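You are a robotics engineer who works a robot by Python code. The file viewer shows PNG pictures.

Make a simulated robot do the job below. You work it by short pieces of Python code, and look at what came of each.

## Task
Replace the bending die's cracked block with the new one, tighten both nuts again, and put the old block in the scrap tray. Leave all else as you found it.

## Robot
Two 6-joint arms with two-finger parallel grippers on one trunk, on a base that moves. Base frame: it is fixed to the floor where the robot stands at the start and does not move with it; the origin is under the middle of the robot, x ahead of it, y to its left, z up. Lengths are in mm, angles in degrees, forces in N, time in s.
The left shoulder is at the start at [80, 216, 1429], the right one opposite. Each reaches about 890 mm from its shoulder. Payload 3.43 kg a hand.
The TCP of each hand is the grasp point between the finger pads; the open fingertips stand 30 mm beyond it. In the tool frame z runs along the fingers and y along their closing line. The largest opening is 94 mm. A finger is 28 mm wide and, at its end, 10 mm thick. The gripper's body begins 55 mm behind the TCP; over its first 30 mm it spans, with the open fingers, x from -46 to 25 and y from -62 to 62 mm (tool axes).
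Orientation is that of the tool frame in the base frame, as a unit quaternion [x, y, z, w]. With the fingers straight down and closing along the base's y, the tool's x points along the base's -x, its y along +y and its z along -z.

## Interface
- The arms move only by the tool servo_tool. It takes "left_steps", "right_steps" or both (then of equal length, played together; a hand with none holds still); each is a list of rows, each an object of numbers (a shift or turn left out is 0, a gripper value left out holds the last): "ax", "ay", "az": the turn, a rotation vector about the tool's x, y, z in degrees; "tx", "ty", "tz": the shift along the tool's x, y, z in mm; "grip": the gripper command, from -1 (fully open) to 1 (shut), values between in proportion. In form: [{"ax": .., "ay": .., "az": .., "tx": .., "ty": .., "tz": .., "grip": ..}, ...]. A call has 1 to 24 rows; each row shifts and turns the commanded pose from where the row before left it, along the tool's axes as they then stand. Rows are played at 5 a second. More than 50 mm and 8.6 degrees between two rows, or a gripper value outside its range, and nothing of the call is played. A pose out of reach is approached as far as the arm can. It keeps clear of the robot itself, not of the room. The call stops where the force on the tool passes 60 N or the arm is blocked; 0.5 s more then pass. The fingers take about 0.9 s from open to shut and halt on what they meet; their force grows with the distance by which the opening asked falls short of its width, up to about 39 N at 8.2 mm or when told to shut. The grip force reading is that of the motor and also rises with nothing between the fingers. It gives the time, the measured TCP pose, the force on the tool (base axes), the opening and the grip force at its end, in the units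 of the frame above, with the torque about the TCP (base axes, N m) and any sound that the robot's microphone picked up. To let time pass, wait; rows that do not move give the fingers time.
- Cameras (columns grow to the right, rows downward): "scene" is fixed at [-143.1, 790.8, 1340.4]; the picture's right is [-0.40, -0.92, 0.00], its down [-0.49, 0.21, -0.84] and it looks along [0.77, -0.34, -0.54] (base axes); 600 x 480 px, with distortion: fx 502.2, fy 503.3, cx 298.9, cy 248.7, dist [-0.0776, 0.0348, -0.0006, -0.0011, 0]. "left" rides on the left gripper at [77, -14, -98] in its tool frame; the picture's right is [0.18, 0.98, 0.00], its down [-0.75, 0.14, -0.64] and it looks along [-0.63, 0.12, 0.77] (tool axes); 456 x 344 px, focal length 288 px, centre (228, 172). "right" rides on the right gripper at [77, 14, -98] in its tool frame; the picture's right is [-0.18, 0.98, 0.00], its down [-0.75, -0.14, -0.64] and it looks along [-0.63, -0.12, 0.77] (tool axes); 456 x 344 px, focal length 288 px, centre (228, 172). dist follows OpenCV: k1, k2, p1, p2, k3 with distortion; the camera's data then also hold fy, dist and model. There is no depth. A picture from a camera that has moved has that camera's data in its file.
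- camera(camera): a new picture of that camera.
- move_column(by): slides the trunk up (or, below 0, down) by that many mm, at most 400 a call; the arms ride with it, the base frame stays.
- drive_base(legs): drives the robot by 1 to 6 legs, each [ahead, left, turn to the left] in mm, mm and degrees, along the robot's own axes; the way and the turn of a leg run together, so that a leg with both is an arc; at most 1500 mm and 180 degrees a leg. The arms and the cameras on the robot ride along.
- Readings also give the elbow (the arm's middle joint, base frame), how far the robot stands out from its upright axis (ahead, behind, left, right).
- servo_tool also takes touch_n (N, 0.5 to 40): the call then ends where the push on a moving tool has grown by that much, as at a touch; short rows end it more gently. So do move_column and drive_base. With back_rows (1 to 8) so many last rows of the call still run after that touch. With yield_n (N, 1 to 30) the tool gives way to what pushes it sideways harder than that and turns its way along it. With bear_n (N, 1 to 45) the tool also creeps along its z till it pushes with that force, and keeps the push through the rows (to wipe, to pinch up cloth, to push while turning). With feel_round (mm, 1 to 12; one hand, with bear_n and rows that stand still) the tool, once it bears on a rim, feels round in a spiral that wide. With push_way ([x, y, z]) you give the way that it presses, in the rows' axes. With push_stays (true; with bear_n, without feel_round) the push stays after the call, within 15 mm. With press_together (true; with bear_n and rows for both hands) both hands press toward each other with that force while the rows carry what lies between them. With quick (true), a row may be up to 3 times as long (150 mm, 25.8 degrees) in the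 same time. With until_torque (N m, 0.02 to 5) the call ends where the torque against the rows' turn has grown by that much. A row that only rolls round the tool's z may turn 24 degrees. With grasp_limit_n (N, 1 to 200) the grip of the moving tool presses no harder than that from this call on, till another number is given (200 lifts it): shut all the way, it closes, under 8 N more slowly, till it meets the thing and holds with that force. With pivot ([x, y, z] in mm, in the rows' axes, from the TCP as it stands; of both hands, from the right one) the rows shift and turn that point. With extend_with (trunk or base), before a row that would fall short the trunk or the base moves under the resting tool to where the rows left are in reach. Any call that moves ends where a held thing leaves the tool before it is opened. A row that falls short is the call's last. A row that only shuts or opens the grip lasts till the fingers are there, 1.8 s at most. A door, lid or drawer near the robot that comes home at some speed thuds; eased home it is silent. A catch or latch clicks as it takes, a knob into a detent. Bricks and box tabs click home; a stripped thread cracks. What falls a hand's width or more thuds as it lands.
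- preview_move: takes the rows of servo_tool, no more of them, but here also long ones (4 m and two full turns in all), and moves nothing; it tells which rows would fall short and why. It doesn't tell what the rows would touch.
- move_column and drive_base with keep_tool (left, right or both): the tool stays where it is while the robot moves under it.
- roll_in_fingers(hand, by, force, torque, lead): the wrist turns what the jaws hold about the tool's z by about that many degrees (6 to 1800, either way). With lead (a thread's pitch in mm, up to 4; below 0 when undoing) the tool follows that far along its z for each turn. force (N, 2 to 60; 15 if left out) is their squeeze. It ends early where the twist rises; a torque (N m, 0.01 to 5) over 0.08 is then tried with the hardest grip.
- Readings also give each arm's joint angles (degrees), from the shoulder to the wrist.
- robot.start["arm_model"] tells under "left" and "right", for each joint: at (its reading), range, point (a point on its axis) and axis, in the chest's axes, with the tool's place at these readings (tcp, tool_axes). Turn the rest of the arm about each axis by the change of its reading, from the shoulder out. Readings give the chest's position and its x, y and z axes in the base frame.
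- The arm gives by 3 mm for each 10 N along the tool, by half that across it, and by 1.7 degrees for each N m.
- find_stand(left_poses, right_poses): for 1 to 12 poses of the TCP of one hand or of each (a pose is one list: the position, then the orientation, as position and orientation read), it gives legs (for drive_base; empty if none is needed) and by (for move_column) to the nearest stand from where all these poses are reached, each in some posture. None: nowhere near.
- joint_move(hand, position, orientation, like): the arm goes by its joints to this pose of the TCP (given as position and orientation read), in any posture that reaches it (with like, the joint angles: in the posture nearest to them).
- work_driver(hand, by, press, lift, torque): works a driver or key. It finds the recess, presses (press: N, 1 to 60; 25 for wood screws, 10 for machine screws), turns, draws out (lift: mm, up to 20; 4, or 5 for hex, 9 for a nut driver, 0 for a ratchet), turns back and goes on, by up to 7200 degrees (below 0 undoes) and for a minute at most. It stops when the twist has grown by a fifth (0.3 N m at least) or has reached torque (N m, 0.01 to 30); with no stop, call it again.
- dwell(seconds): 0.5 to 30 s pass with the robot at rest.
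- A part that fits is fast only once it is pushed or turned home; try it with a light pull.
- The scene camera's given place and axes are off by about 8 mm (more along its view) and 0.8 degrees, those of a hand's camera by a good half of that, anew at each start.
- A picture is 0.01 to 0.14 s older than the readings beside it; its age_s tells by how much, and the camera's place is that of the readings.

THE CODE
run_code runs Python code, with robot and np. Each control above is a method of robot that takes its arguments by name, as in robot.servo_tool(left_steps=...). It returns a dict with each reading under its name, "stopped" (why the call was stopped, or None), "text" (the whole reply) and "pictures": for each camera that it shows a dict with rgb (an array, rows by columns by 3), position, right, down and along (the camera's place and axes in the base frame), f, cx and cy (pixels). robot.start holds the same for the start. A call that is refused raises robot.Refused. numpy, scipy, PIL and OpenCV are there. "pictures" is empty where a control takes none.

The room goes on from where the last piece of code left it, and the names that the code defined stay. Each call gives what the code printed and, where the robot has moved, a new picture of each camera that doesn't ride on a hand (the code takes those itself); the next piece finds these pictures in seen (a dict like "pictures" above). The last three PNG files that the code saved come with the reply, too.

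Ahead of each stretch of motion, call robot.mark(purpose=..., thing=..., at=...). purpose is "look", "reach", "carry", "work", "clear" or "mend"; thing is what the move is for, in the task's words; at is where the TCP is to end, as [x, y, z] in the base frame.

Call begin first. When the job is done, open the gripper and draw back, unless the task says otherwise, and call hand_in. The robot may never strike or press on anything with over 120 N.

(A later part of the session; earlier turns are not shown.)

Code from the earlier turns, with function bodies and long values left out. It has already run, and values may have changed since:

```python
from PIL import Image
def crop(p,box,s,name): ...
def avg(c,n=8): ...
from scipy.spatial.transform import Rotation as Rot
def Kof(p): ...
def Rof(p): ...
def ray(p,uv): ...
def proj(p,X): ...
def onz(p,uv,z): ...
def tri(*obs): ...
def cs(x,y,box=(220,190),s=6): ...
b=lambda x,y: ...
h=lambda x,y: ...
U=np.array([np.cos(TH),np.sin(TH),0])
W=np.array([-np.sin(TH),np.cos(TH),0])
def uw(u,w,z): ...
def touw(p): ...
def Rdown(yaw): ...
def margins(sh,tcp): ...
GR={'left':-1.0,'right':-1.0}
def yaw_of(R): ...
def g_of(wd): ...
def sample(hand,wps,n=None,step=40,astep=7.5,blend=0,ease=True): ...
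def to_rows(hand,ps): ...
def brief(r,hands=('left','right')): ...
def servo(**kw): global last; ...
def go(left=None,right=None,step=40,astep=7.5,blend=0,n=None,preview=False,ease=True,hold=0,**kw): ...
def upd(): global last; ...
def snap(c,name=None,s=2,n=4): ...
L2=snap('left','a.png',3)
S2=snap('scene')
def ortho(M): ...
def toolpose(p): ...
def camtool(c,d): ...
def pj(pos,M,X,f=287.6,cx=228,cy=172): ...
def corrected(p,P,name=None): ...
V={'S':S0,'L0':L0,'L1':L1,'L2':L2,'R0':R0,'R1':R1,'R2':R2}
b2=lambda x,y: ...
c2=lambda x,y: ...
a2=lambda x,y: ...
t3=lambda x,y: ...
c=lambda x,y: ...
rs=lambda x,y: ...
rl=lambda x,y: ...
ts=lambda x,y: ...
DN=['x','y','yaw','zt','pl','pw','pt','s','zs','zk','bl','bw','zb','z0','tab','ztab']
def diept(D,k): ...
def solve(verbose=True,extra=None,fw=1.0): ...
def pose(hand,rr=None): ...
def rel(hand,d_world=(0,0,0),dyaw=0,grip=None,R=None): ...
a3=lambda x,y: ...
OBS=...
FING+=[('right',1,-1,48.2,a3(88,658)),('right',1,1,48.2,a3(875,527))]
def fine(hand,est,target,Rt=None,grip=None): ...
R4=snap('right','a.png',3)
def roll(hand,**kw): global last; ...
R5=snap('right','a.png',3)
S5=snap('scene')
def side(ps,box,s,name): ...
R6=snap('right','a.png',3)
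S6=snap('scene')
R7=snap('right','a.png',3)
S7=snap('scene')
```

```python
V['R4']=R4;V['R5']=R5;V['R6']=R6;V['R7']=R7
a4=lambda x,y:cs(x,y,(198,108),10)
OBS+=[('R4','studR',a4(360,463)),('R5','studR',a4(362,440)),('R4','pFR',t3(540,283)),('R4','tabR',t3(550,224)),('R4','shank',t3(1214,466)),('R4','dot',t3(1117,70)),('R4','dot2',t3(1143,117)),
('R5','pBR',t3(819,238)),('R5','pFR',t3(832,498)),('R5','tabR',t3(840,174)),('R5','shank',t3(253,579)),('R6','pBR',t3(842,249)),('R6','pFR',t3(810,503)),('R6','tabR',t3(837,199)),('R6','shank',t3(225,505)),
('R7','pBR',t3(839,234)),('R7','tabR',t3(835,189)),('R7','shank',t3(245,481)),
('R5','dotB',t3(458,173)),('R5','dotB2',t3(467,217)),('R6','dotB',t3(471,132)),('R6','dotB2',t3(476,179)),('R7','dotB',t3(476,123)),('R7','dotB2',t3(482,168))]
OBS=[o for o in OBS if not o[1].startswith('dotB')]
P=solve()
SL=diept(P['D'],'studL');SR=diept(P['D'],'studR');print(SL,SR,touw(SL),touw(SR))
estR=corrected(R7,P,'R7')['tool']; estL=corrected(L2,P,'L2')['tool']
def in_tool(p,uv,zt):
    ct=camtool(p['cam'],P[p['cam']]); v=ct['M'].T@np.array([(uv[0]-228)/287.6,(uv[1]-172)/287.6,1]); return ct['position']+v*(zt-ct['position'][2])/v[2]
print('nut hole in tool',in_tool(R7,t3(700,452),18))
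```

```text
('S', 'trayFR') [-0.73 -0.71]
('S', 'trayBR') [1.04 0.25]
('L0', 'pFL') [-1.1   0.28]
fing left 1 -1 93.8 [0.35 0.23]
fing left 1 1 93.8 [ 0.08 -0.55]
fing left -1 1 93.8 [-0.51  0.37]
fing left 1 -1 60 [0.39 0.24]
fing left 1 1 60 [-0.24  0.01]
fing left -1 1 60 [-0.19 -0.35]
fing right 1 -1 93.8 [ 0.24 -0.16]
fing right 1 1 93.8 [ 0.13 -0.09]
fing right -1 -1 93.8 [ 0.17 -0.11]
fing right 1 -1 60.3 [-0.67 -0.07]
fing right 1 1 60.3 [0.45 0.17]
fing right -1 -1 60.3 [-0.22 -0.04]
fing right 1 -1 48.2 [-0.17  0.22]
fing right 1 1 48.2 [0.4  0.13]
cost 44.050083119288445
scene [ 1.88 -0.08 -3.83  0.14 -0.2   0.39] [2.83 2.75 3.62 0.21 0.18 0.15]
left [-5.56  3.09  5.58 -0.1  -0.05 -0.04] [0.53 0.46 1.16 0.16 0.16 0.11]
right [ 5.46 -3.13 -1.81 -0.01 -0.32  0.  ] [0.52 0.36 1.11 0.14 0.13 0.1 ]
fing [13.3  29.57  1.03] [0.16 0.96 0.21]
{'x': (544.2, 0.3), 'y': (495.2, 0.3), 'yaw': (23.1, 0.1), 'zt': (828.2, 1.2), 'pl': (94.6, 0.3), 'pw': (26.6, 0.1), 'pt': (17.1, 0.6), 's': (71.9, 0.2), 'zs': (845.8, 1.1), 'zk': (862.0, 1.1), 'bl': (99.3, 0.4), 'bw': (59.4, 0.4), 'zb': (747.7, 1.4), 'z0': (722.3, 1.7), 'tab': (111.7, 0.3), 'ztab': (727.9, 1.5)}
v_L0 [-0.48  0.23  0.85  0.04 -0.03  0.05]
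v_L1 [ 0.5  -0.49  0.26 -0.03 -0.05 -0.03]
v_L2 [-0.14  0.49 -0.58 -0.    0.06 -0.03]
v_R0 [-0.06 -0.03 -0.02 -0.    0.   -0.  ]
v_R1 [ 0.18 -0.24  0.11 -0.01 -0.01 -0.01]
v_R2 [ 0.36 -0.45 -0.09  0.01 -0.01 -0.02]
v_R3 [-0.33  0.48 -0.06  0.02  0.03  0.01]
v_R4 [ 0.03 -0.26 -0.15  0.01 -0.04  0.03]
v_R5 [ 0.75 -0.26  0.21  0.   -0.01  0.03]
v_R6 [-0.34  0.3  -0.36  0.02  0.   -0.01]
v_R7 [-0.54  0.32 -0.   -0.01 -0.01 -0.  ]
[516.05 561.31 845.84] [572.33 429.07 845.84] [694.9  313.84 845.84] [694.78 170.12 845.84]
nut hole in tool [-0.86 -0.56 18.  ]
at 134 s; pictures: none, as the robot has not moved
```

```python
def play(left=None,right=None,**kw):
    "left/right: lists of absolute poses, padded to equal length"
    d={k:v for k,v in (('left',left),('right',right)) if v}; n=max(len(v) for v in d.values())
    a={k+'_steps':to_rows(k,v+[v[-1]]*(n-len(v))) for k,v in d.items()}
    if kw.pop('preview',False): print(n,robot.preview_move(**a)['text']); return
    return servo(**a,**kw)
def spline(hand,wps,counts):
    """smooth path through waypoints (pos,Rot,grip); counts = rows to each waypoint; rests at both ends"""
    from scipy.interpolate import PchipInterpolator, CubicHermiteSpline
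    p0,R0_=pose(hand); Pp=[p0];Rs=[R0_];G=[GR[hand]]
    for w_ in wps:
        Pp.append(np.array(w_[0],float)); Rs.append(w_[1] if len(w_)>1 and w_[1] is not None else Rs[-1]); G.append(w_[2] if len(w_)>2 and w_[2] is not None else G[-1])
    T=np.r_[0,np.cumsum(counts)]; Y=np.array([touw(p) for p in Pp])
    if len(T)>2: dv=PchipInterpolator(T,Y).derivative()(T)
    else: dv=np.zeros_like(Y)
    dv[0]=(Y[1]-Y[0])/counts[0]*0.5; dv[-1]=(Y[-1]-Y[-2])/counts[-1]*0.4
    f=CubicHermiteSpline(T,Y,dv); out=[]
    for k in range(1,T[-1]+1):
        i=min(np.searchsorted(T,k,side='left')-1,len(counts)-1); a=(k-T[i])/counts[i]
        out.append((uw(*f(k)),Rs[i]*Rot.from_rotvec((Rs[i].inv()*Rs[i+1]).as_rotvec()*a),G[i]+(G[i+1]-G[i])*a))
    pp=[p0]+[o[0] for o in out]; RR=[R0_]+[o[1] for o in out]
    ms=max(np.linalg.norm(np.diff(pp,axis=0),axis=1)); ma=max(np.degrees((RR[i].inv()*RR[i+1]).magnitude()) for i in range(len(out)))
    if ms>49 or ma>8.5: print('WARNING step',ms,ma)
    return out
p,R=pose('right'); pu=touw(p)
PARK_R=uw(680,40,0)
pr=spline('right',[(p+[0,0,22],None),(uw(690,105,888),Rdown(172)),(PARK_R+[0,0,835],Rdown(134)),(PARK_R+[0,0,764],Rdown(113.1))],[3,6,5,4])
wl=fine('left',estL,[SL[0],SL[1],886],Rdown(23.1),g_of(48))
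pl=spline('left',[(pose('left')[0],None),(wl[0]+[0,0,35]-8*U+25*W,wl[1],wl[2]),wl],[5,8,5])
for a,bb in zip(pr,pl): print(touw(a[0]).round(0),round(yaw_of(a[1])),touw(bb[0]).round(0))
play(left=pl,right=pr,preview=True)
```

```text
[695. 169. 878.] -146 [650. 448. 937.]
[695. 169. 888.] -146 [650. 448. 937.]
[695. 169. 893.] -146 [650. 448. 937.]
[695. 166. 893.] -153 [650. 448. 937.]
[694. 157. 892.] -160 [650. 448. 937.]
[694. 146. 891.] -167 [651. 444. 936.]
[692. 132. 891.] -174 [655. 434. 935.]
[691. 118. 889.] 179 [660. 419. 934.]
[690. 105. 888.] 172 [667. 400. 932.]
[688.  91. 884.] 164 [673. 382. 930.]
[686.  74. 875.] 157 [679. 364. 927.]
[683.  57. 863.] 149 [684. 349. 924.]
[681.  45. 849.] 142 [688. 338. 921.]
[680.  40. 835.] 134 [690. 332. 916.]
[680.  40. 818.] 129 [692. 326. 908.]
[680.  40. 796.] 124 [694. 320. 899.]
[680.  40. 777.] 118 [695. 316. 891.]
[680.  40. 764.] 113 [696. 313. 886.]
18 every row is in reach
at 134 s; pictures: scene
```

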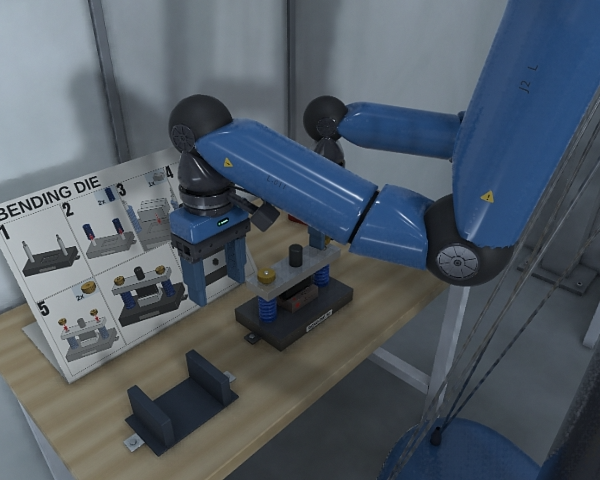

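```python
def to_rows(hand,ps):
    p,R=pose(hand); rows=[]; gs=[GR[hand]]+[x[2] for x in ps]; cur=GR[hand]
    for i,(p2,R2,g) in enumerate(ps):
        t=R.inv().apply(p2-p); a=(R.inv()*R2).as_rotvec(degrees=True)
        row=dict(tx=float(t[0]),ty=float(t[1]),tz=float(t[2]),ax=float(a[0]),ay=float(a[1]),az=float(a[2]))
        if abs(gs[i+1]-gs[i])>1e-9:
            j=i+1
            while j+1<len(gs) and (gs[j+1]-gs[j])*(gs[i+1]-gs[i])>1e-14: j+=1
            if abs(gs[j]-cur)>1e-6: row['grip']=cur=float(gs[j])   # one order for the whole change
        rows.append(row); p,R=p2,R2
    return rows
print([x.get('grip') for x in to_rows('right',pr)],[x.get('grip') for x in to_rows('left',pl)])
robot.mark(purpose="carry",thing="right nut",at=[float(x) for x in PARK_R+[0,0,755]])
play(left=pl,right=pr)
R8=snap('right','a.png',2); L3=snap('left','b.png',3)
```

```text
[None, None, None, None, None, None, None, None, None, None, None, None, None, None, None, None, None, None] [None, None, None, None, None, -0.02127659574468077, None, None, None, None, None, None, None, None, None, None, None, None]
t 138.3 stopped: None
left [517.8 560.8 886.5] uw [696.31 312.68 886.5 ] yaw 23.0 z [0.003, 0.005, -1.0] F [-0.1, -0.1, 0.7] T [-0.05, 0.01, 0.02] w 47.8 gf 0.1 J [-16.2, 5.5, 0.0, 94.7, -0.1, -100.1, 1.7]
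right [609.7 306.  762.2] uw [680.87  42.26 762.2 ] yaw 113.1 z [0.004, -0.001, -1.0] F [0.9, 0.6, -0.5] T [0.0, -0.02, 0.01] w 29.3 gf 37.7 J [-12.2, -6.4, 0.0, 85.6, -0.1, -79.1, -63.5]
  > left joints allow a turn about the tool's z of: [170.0, -170.0]
  > right joints allow a turn about the tool's z of: [230.0, -100.0]
at 138 s; pictures: scene, a.png, b.png
```

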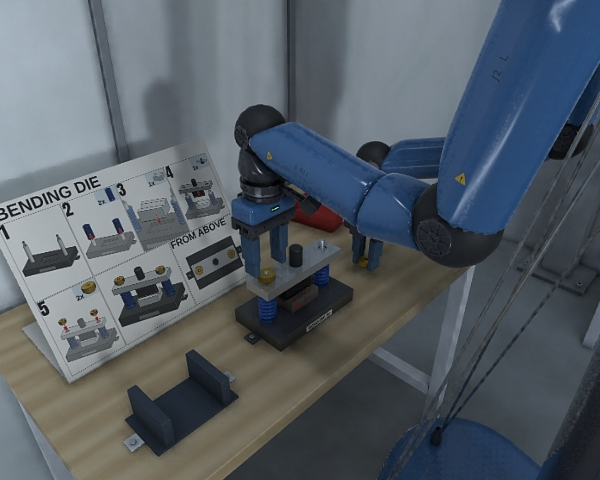

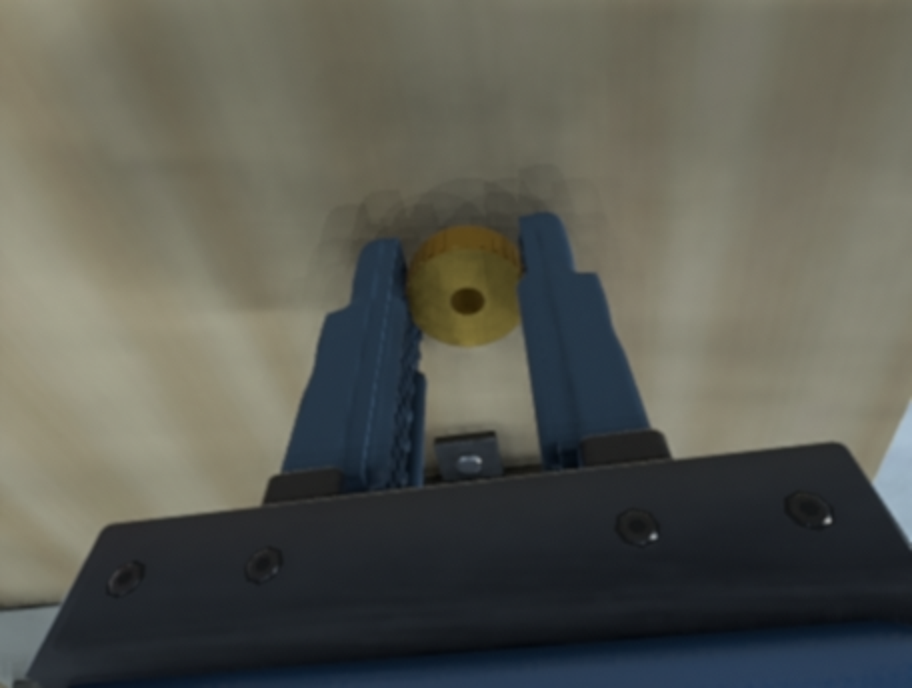

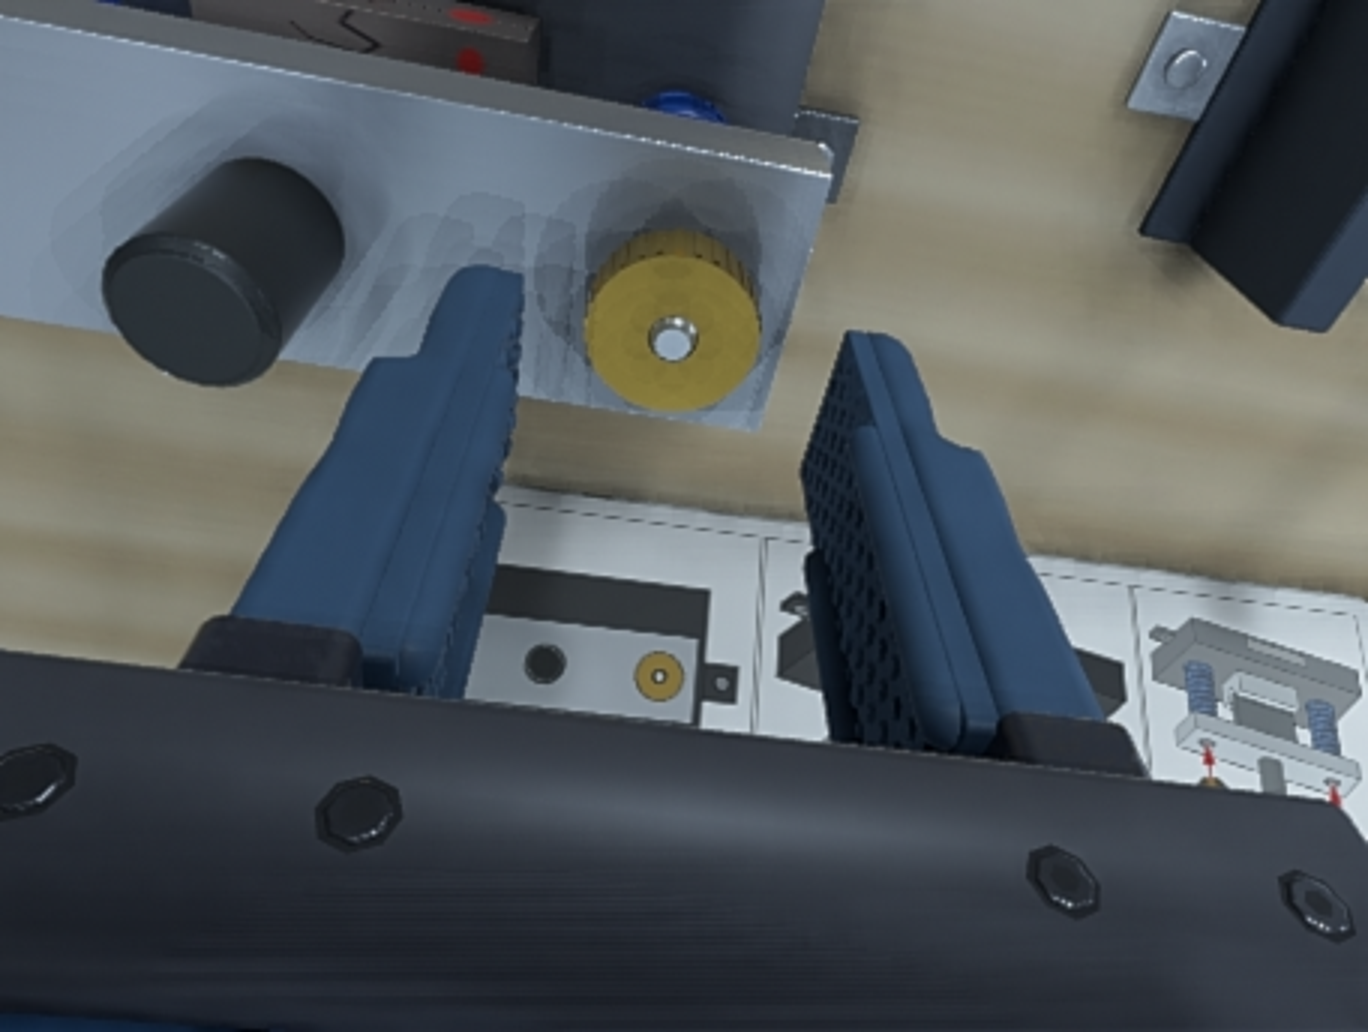

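```python
servo(right_steps=[{'tz':3.0}]*2+[{'tz':1.5}]*6,touch_n=3)
R9=snap('right','a.png',2)
V['L3']=L3; V['R8']=R8
OBS+=[('L3','studL',t3(672,343)),('L3','pFL',t3(833,176)),('L3','pBL',t3(759,431)),('L3','shank',t3(180,317)),('L3','dot',t3(470,17)),('L3','dot2',t3(470,61)),('L3','cardNutL',t3(659,676)),('L3','rTabR',t3(1172,12)),('L3','rWallBR',t3(1280,324)),('R8','tabR',h(470,464))]
FING+=[('left',1,-1,47.9,t3(522,274)),('left',1,1,47.9,t3(847,331)),('left',-1,1,47.9,t3(800,470))]
def solveq(extra=None):
    P=solve(False,extra)
    for k in ('scene','left','right','fing'): print(k,P[k])
    print({k:round(float(v),1) for k,v in zip(DN,P['D'])}); return P
P=solveq()
SL=diept(P['D'],'studL');SR=diept(P['D'],'studR');estL=corrected(L3,P,'L3')['tool']; print(SL,SR,estL[0],estL[1].inv().apply(SL-estL[0]),estL[1].as_matrix()[:,2].round(4).tolist())
```

```text
t 140.4 stopped: stopped in row 8 (right hand): the force on the tool changed by as much as was asked; the commanded pose now lies on the row's line, as far along as the tool got
right [610.4 305.1 751.5] uw [681.16  41.15 751.5 ] yaw 113.3 z [0.002, -0.001, -1.0] F [-0.3, 0.5, 0.2] T [0.0, 0.0, 0.0] w 29.3 gf 37.6 J [-12.0, -5.9, 0.0, 82.9, -0.1, -77.0, -63.7]
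  > right joints allow a turn about the tool's z of: [230.0, -100.0]
  > stopped in row 8 (right hand): the force on the tool changed by as much as was asked; the commanded pose now lies on the row's line, as far along as the tool got
scene [ 5.71 -3.83 -1.96  0.44 -0.08  0.37]
left [-6.09  3.15  6.2  -0.2  -0.1  -0.05]
right [ 5.16 -2.97 -1.62 -0.07 -0.25 -0.01]
fing [13.31 29.66  0.95]
{'x': 544.4, 'y': 494.9, 'yaw': 23.0, 'zt': 827.8, 'pl': 94.5, 'pw': 26.5, 'pt': 17.2, 's': 71.8, 'zs': 845.5, 'zk': 861.9, 'bl': 99.3, 'bw': 59.3, 'zb': 747.0, 'z0': 722.0, 'tab': 111.6, 'ztab': 727.2}
[516.34 560.99 845.55] [572.43 428.88 845.55] [517.02 561.67 885.3 ] [ 1.03 -0.47 39.75] [0.002, 0.004, -1.0]
at 140 s; pictures: scene, a.png
```

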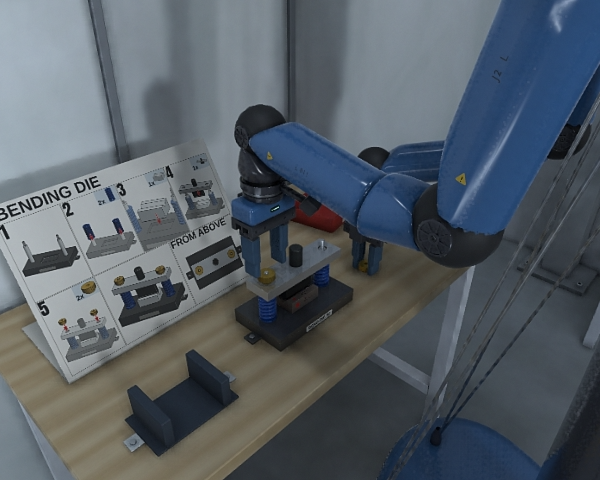

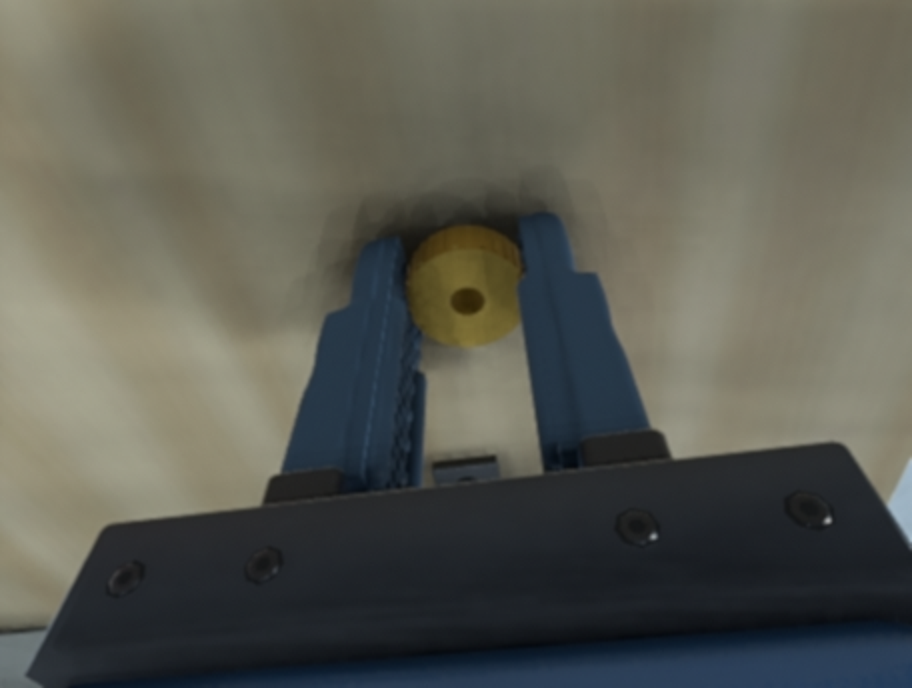

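```python
NUTR=toolpose(R9); print(NUTR[0])
robot.mark(purpose="clear",thing="right nut",at=[610.,305.,850.])
servo(right_steps=[{'grip':g_of(50)}])
R10=snap('right','b.png',2)
robot.mark(purpose="reach",thing="left nut",at=[float(SL[0]),float(SL[1]),860.])
pr=spline('right',[(pose('right')[0]+[0,0,100],None)],[5])
pl=spline('left',[fine('left',estL,[SL[0],SL[1],860.3],Rdown(23.0),g_of(38))],[5])
play(left=pl,right=pr)
L4=snap('left','a.png',3); R11=snap('right','c.png',2)
```

```text
[609.76 306.06 751.6 ]
t 141.2 stopped: None
right [610.6 305.2 751.1] uw [681.38  41.17 751.1 ] yaw 113.3 z [0.002, -0.001, -1.0] F [-0.3, -0.2, 0.9] T [0.02, -0.03, 0.02] w 49.8 gf 0.1 J [-12.0, -5.8, 0.0, 82.8, -0.1, -77.0, -63.7]
  > right joints allow a turn about the tool's z of: [230.0, -100.0]
t 142.6 stopped: None
left [514.3 560.6 860.1] uw [693.01 313.87 860.1 ] yaw 23.0 z [0.003, 0.005, -1.0] F [-0.4, 0.4, 0.4] T [-0.03, -0.01, 0.0] w 38.2 gf 0.1 J [-16.2, 5.2, 0.0, 90.4, -0.1, -95.6, 1.7]
right [610.5 303.  851.9] uw [680.43  39.18 851.9 ] yaw 113.3 z [0.004, -0.001, -1.0] F [-0.3, -0.3, 0.0] T [0.0, 0.02, 0.0] w 49.8 gf 0.0 J [-11.9, -9.1, 0.0, 104.2, -0.1, -95.0, -63.9]
  > left joints allow a turn about the tool's z of: [170.0, -170.0]
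  > right joints allow a turn about the tool's z of: [230.0, -100.0]
at 143 s; pictures: scene, b.png, a.png, c.png
```

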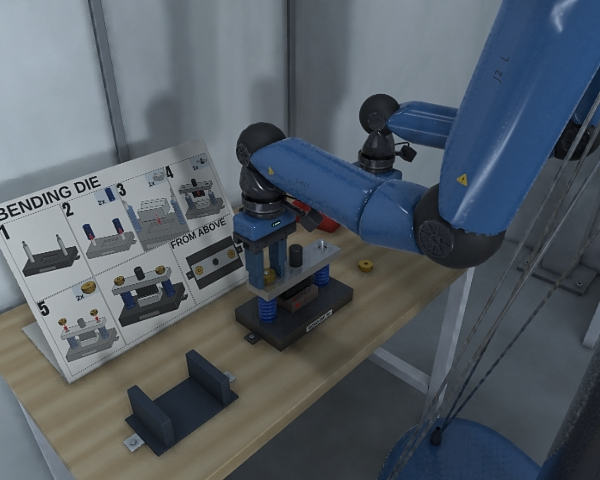

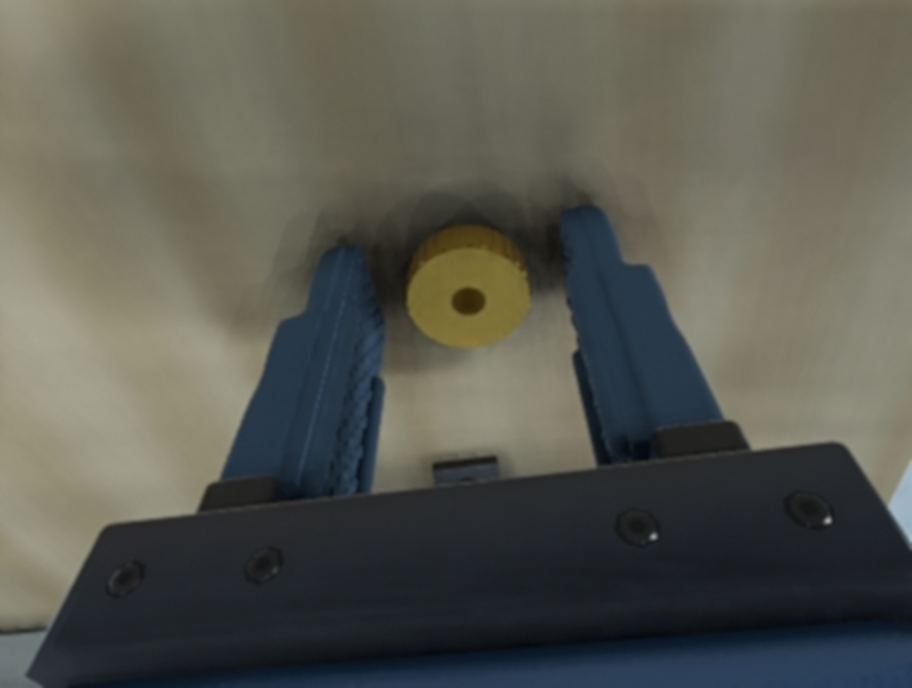

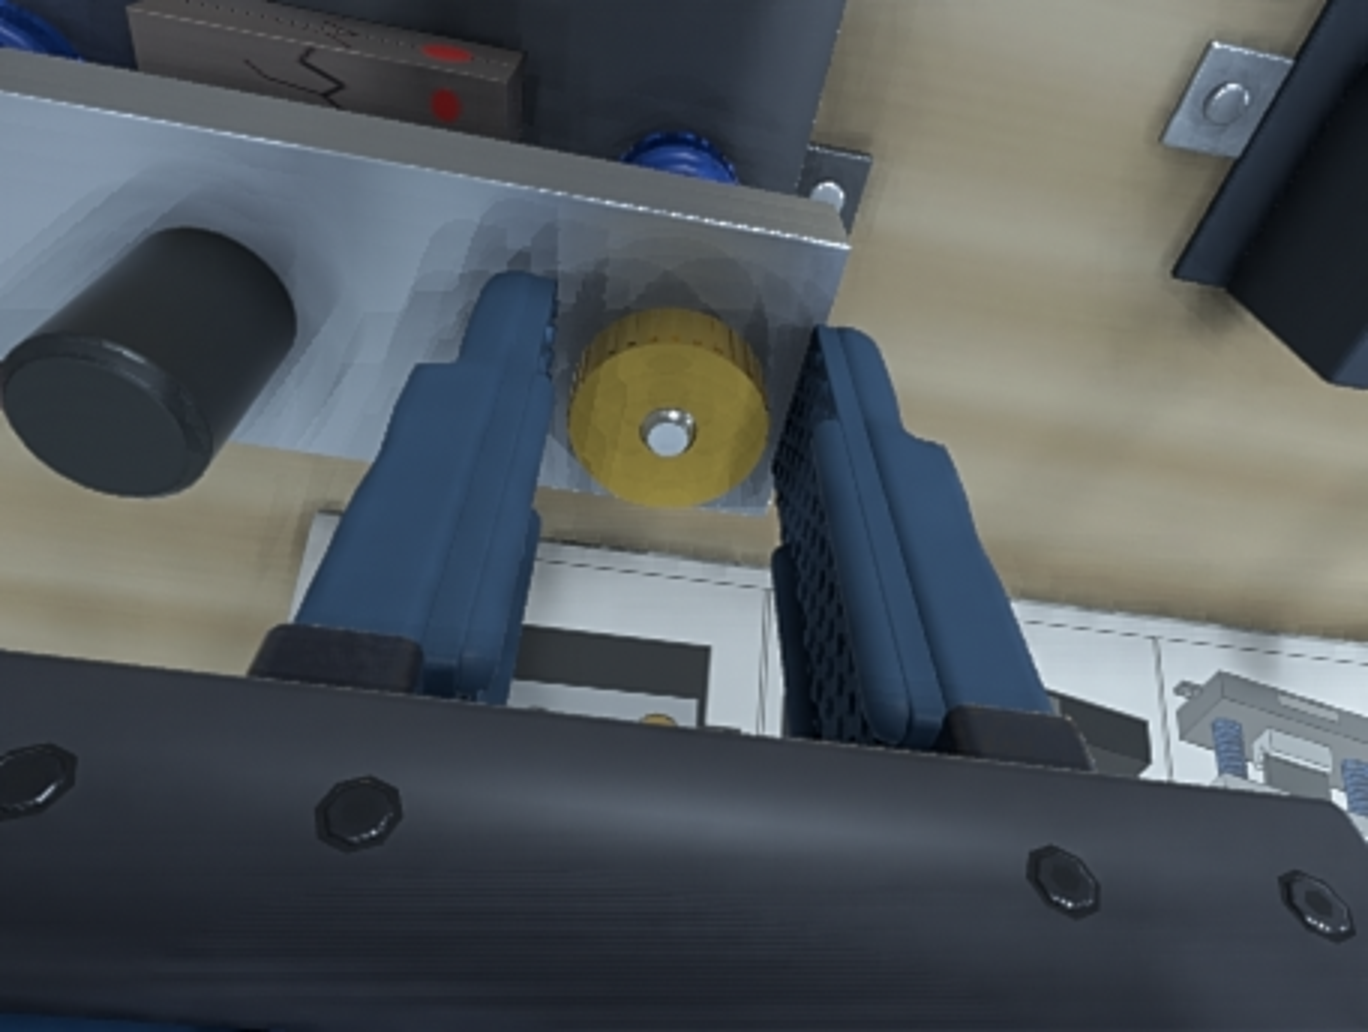

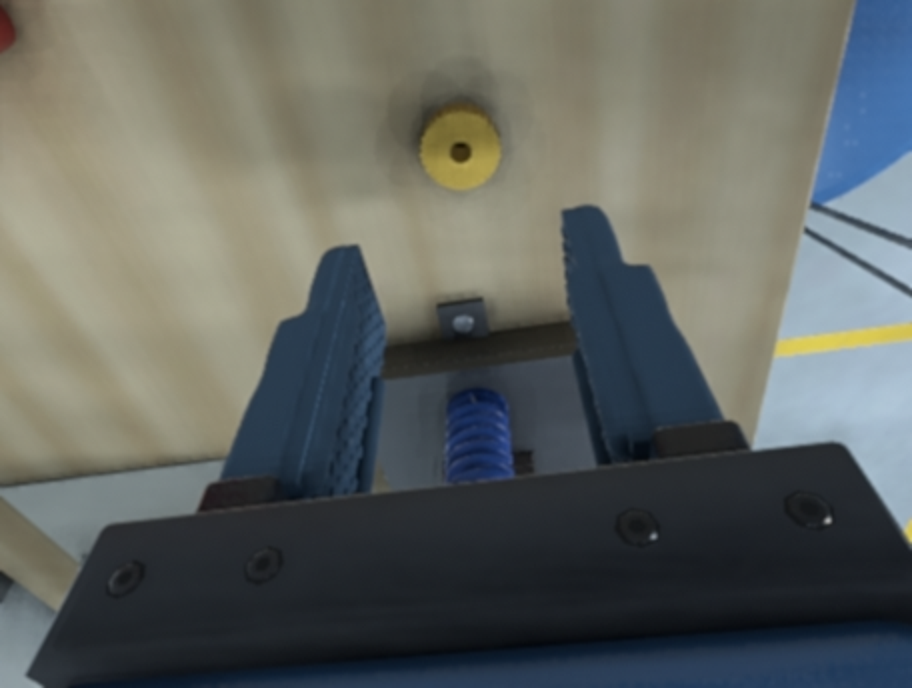

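```python
e=in_tool(L4,t3(668,437),14.8); print(e)
if np.linalg.norm(e[:2])<1.0:
    robot.mark(purpose="work",thing="left nut",at=[float(SL[0]),float(SL[1]),866.])
    rr=roll('left',by=-1800,force=30,lead=-1.25)
    L5=snap('left','a.png',3); S8=snap('scene'); crop(S8,(228,215,368,350),8,'b.png')
```

```text
[-1.11 -0.48 14.8 ]
at 143 s; pictures: none, as the robot has not moved
```

```python
servo(left_steps=[{'tx':-0.9,'ty':-0.3,'grip':g_of(24)},{},{}])
L4b=snap('left')
robot.mark(purpose="work",thing="left nut",at=[float(SL[0]),float(SL[1]),866.])
rr=roll('left',by=-1800,force=30,lead=-1.25)
L5=snap('left','a.png',3); S8=snap('scene'); crop(S8,(228,215,368,350),8,'b.png'); side([L4b,L5],(186,98,258,172),10,'c.png')
```

```text
t 143.7 stopped: None
left [516.  560.1 862.1] uw [694.38 312.75 862.1 ] yaw 23.0 z [0.001, 0.006, -1.0] F [-0.7, 0.1, 0.9] T [-0.04, -0.02, 0.01] w 29.3 gf 22.8 J [-16.3, 5.4, 0.0, 90.3, -0.2, -95.7, 1.8]
  > left joints allow a turn about the tool's z of: [170.0, -170.0]
t 205.2 stopped: None
left [517.6 561.2 864.7] uw [696.28 313.13 864.7 ] yaw 173.2 z [-0.002, 0.004, -1.0] F [-0.5, 0.1, -0.4] T [0.0, -0.01, 0.01] w 45.0 gf 0.1 J [-16.3, 5.5, 0.0, 90.7, -0.3, -96.3, 152.2]
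  > fingers rolled: -870.0
  > strokes: 6
at 205 s; pictures: scene, a.png, b.png, c.png
```

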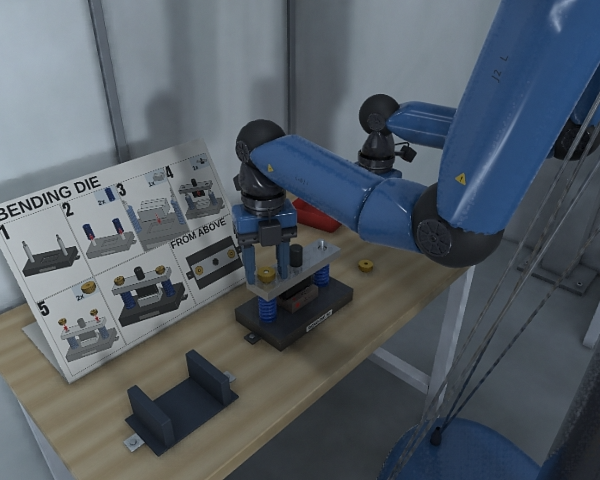

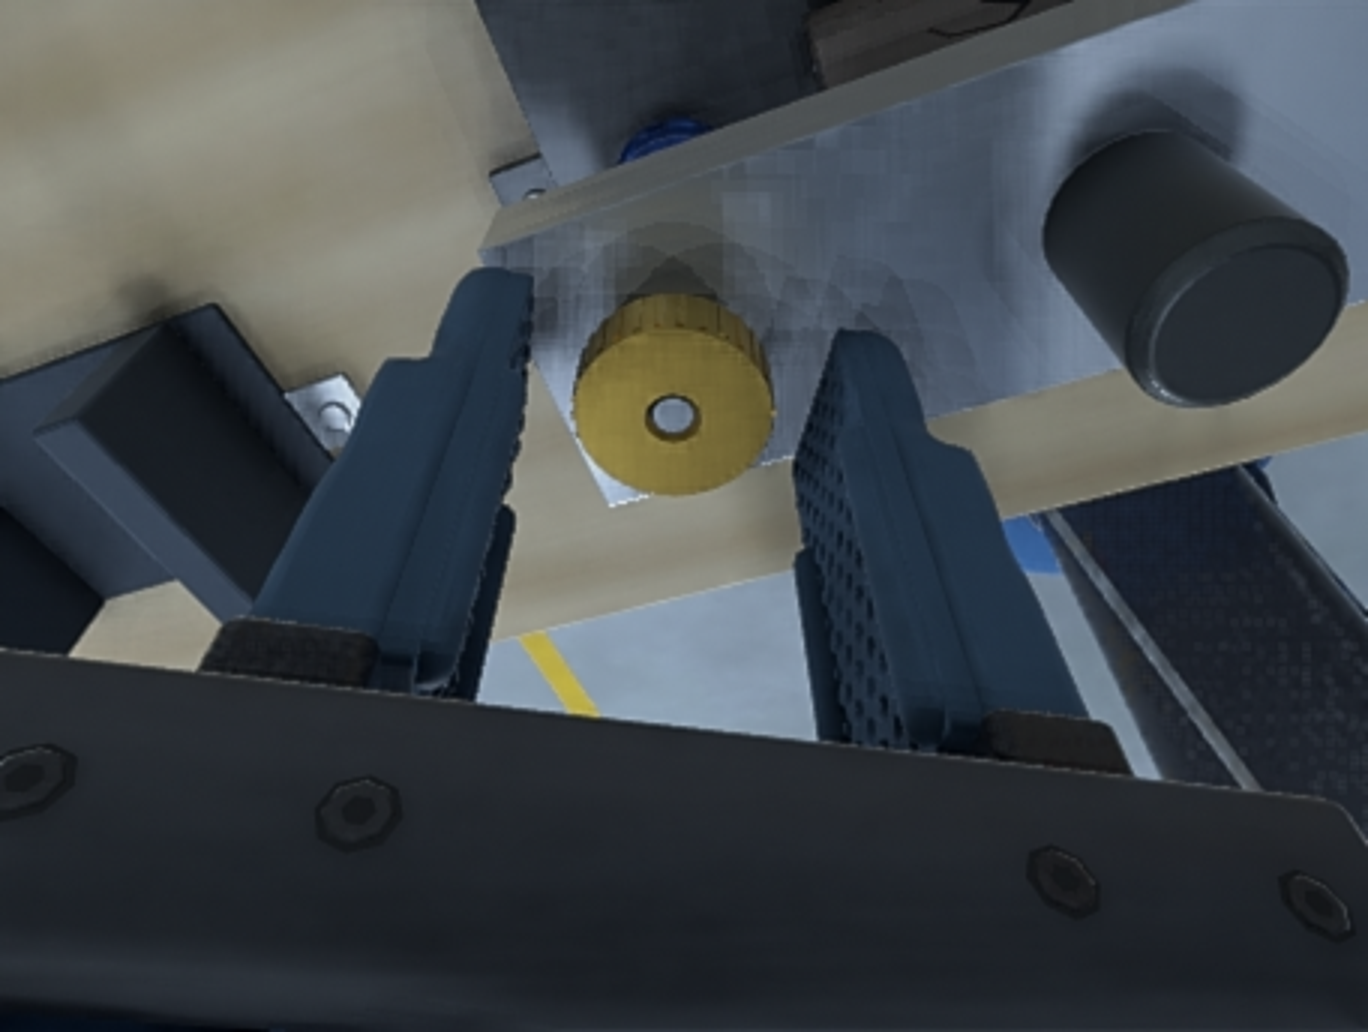

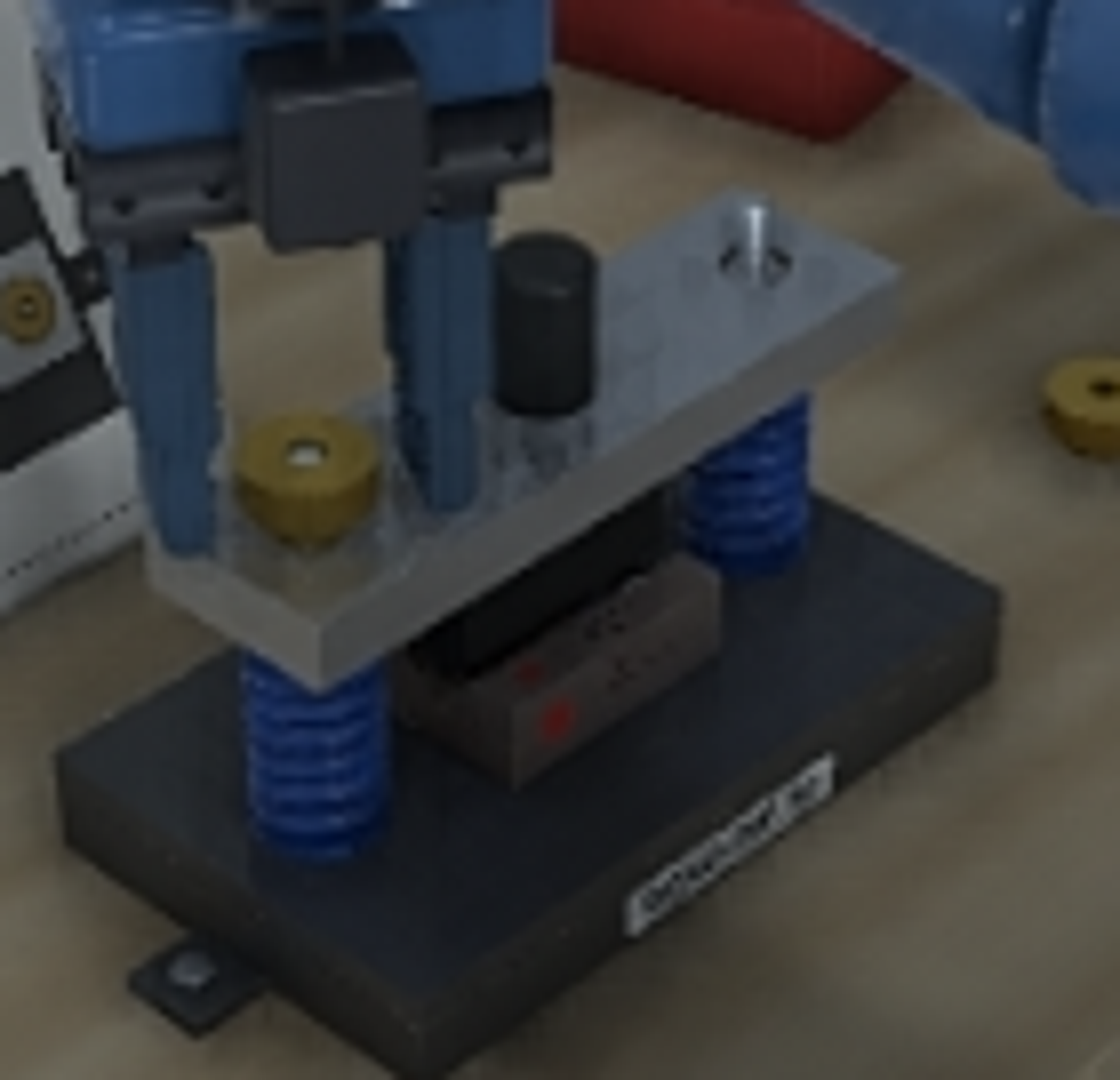

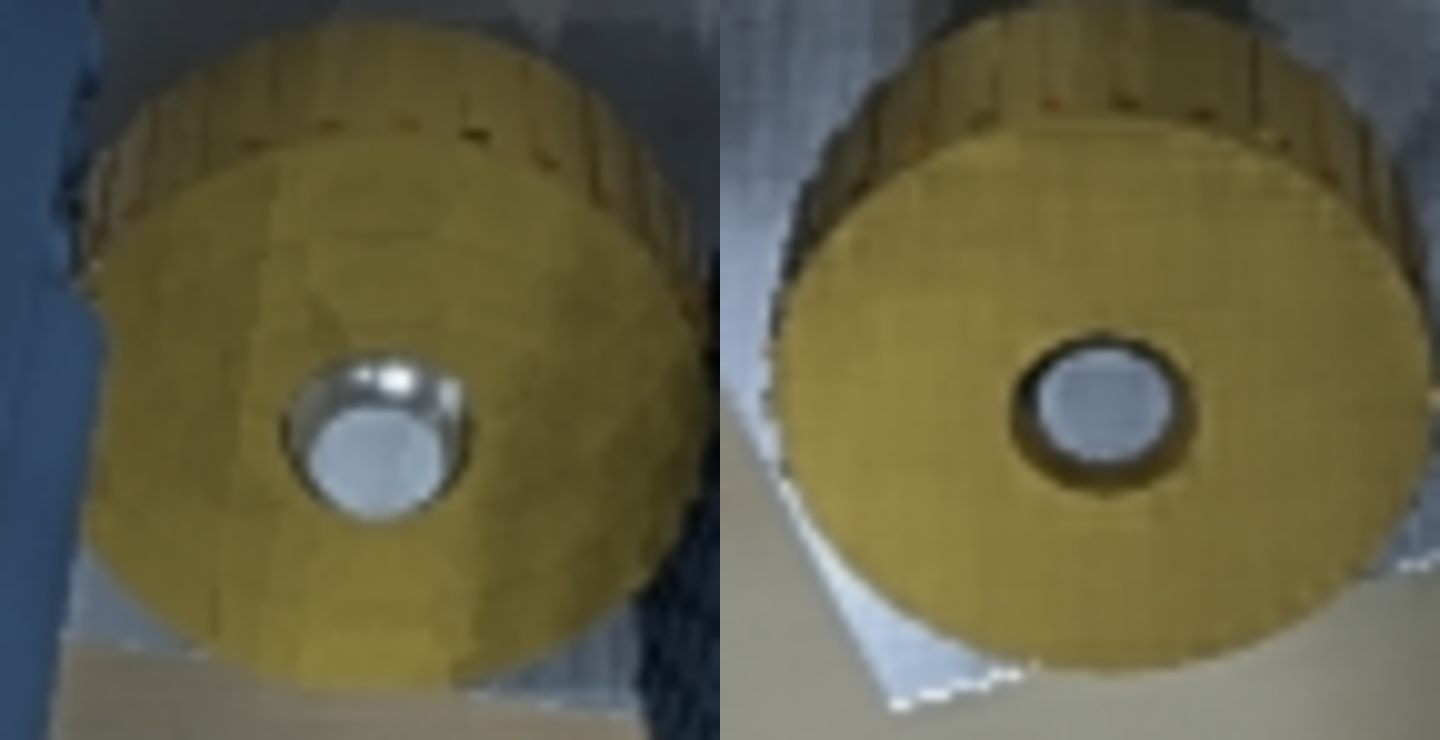

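```python
rr=roll('left',by=-1800,force=20,lead=-1.25)
L6=snap('left','a.png',3); S9=snap('scene'); crop(S9,(228,215,368,350),8,'b.png')
```

```text
t 282.5 stopped: it has come off its thread and is still held
left [516.7 561.3 873.7] uw [695.49 313.58 873.7 ] yaw 17.4 z [0.01, 0.014, -1.0] F [0.0, 0.8, -0.6] T [0.02, 0.02, -0.01] w 28.4 gf 18.2 J [-16.5, 5.1, 0.0, 92.7, -0.5, -97.0, -3.6]
  > fingers rolled: -804.0
  > strokes: 7
  > stopped: it has come off its thread and is still held
at 283 s; pictures: scene, a.png, b.png
```

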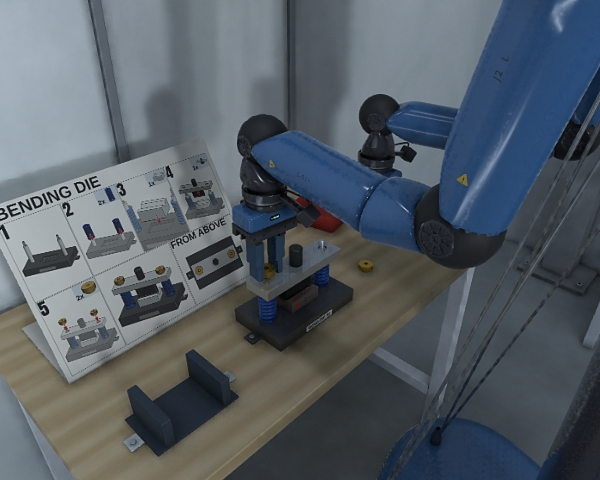

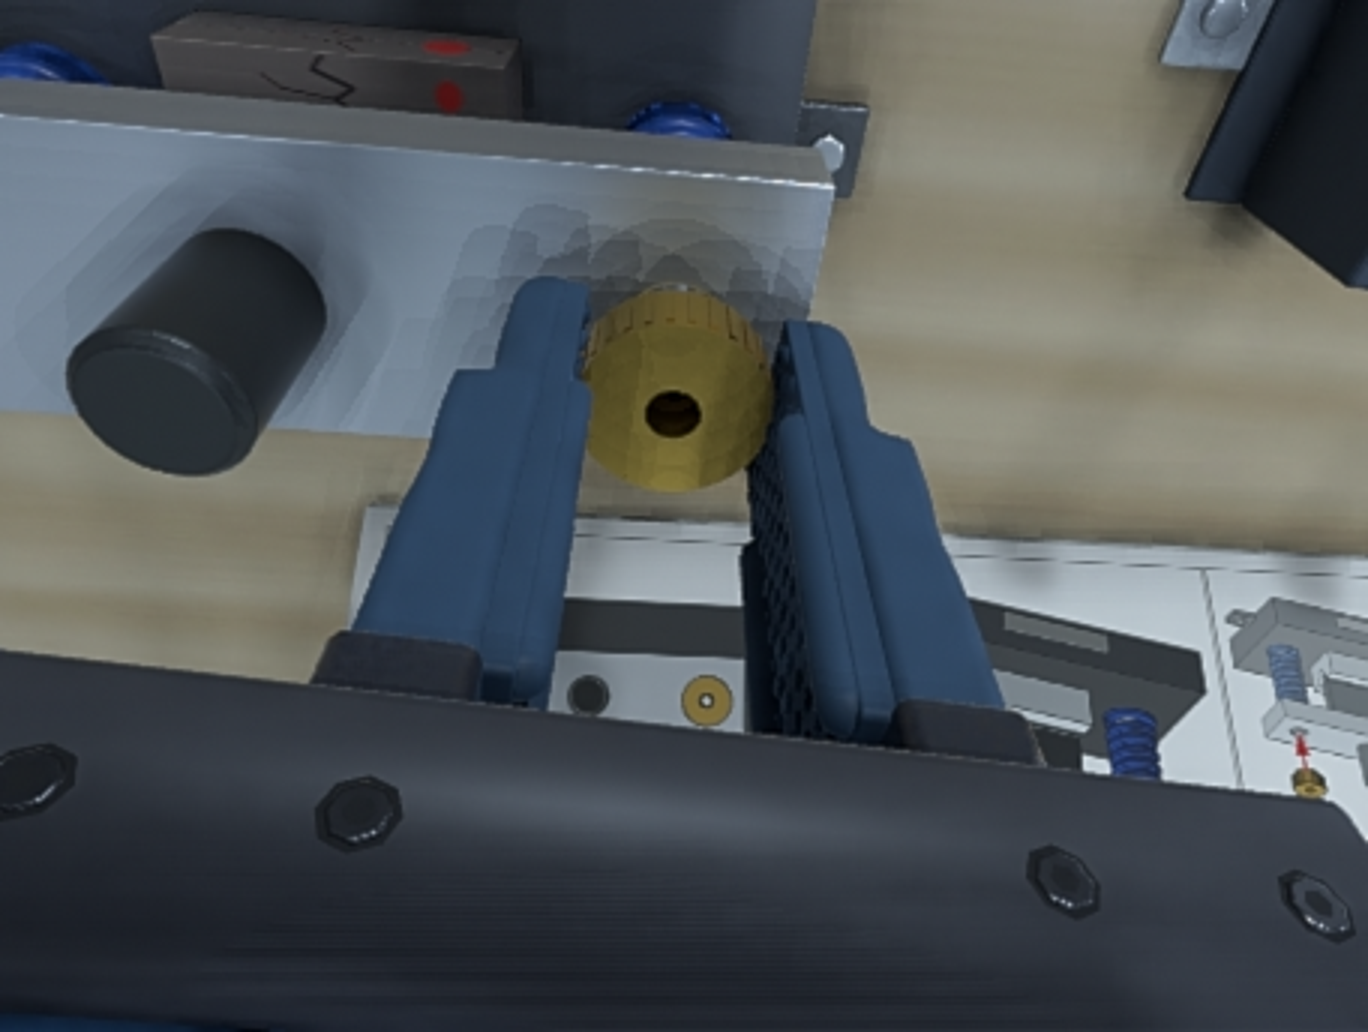

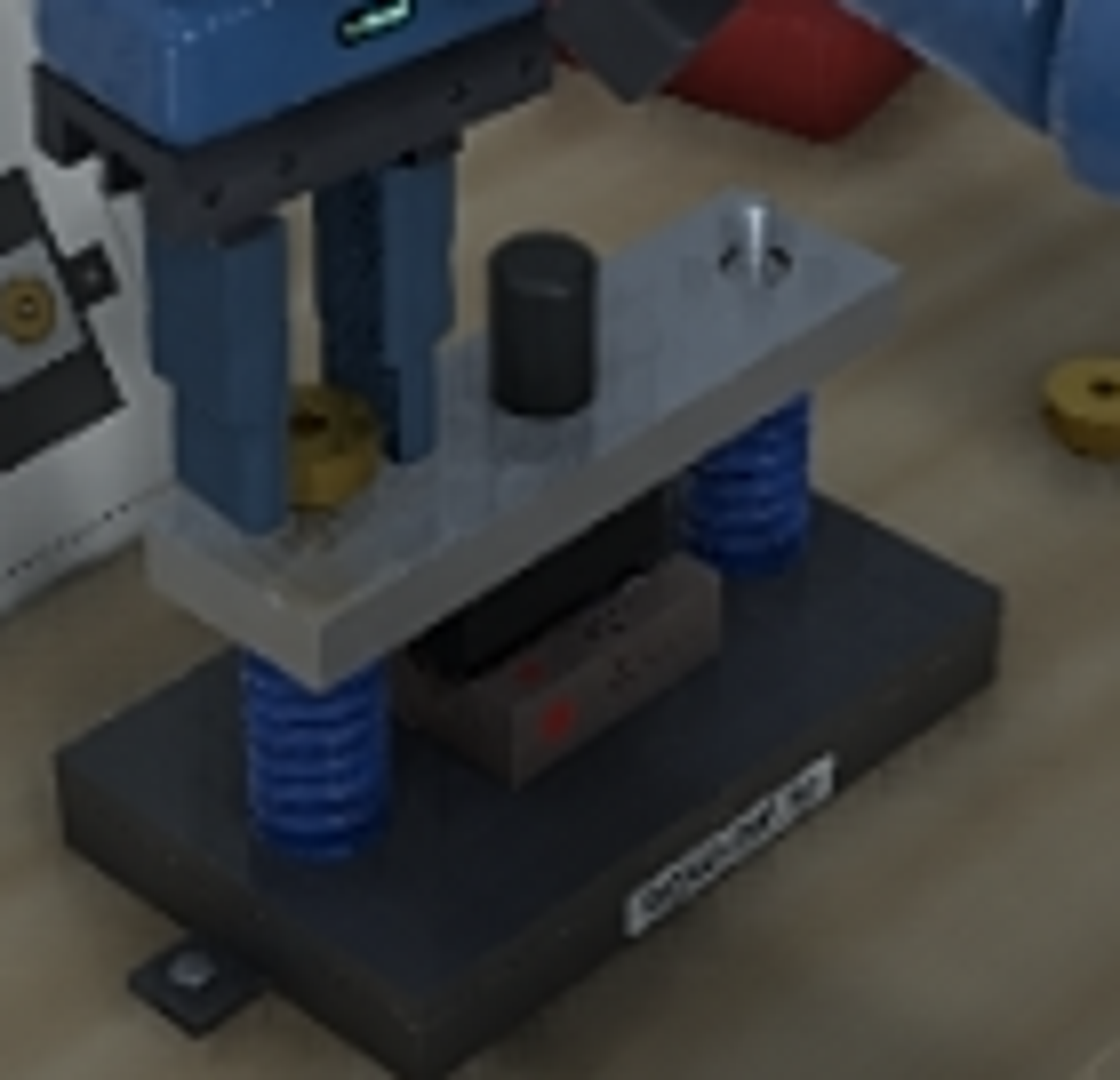

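```python
p,R=pose('left'); PARK_L=uw(602,388,0)
pl=spline('left',[(p+[0,0,20],None),(uw(655,348,885),Rdown(21)),(PARK_L+[0,0,820],Rdown(23.1)),(PARK_L+[0,0,763],None)],[3,3,4,3])
for a in pl: print(touw(a[0]).round(0))
robot.mark(purpose="carry",thing="left nut",at=[float(x) for x in PARK_L+[0,0,754]])
play(left=pl)
L7=snap('left','a.png',2)
servo(left_steps=[{'tz':3.0}]*1+[{'tz':1.5}]*8,touch_n=3)
L8=snap('left','b.png',2); S10=snap('scene'); crop(S10,(228,215,368,370),7,'c.png')
```

```text
[695. 314. 880.]
[695. 314. 889.]
[695. 314. 894.]
[688. 320. 893.]
[671. 334. 889.]
[655. 348. 885.]
[639. 360. 875.]
[622. 373. 859.]
[608. 384. 839.]
[602. 388. 820.]
[602. 388. 799.]
[602. 388. 777.]
[602. 388. 763.]
t 285.6 stopped: None
left [401.6 592.8 761.6] uw [601.98 387.71 761.6 ] yaw 23.3 z [0.004, 0.001, -1.0] F [-0.9, 0.2, -0.9] T [0.03, -0.03, 0.03] w 28.3 gf 38.3 J [-2.6, -6.0, 0.0, 85.0, 0.0, -78.9, -11.5]
  > left joints allow a turn about the tool's z of: [160.0, -180.0]
t 287.3 stopped: stopped in row 6 (left hand): the force on the tool changed by as much as was asked; the commanded pose now lies on the row's line, as far along as the tool got
left [401.9 592.3 753.6] uw [602.06 387.13 753.6 ] yaw 23.3 z [0.004, 0.001, -1.0] F [-0.7, 0.2, 1.3] T [0.03, -0.03, -0.01] w 28.3 gf 38.7 J [-2.7, -5.6, 0.0, 83.1, 0.0, -77.4, -11.4]
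  > left joints allow a turn about the tool's z of: [160.0, -180.0]
  > stopped in row 6 (left hand): the force on the tool changed by as much as was asked; the commanded pose now lies on the row's line, as far along as the tool got
at 287 s; pictures: scene, a.png, b.png, c.png
```

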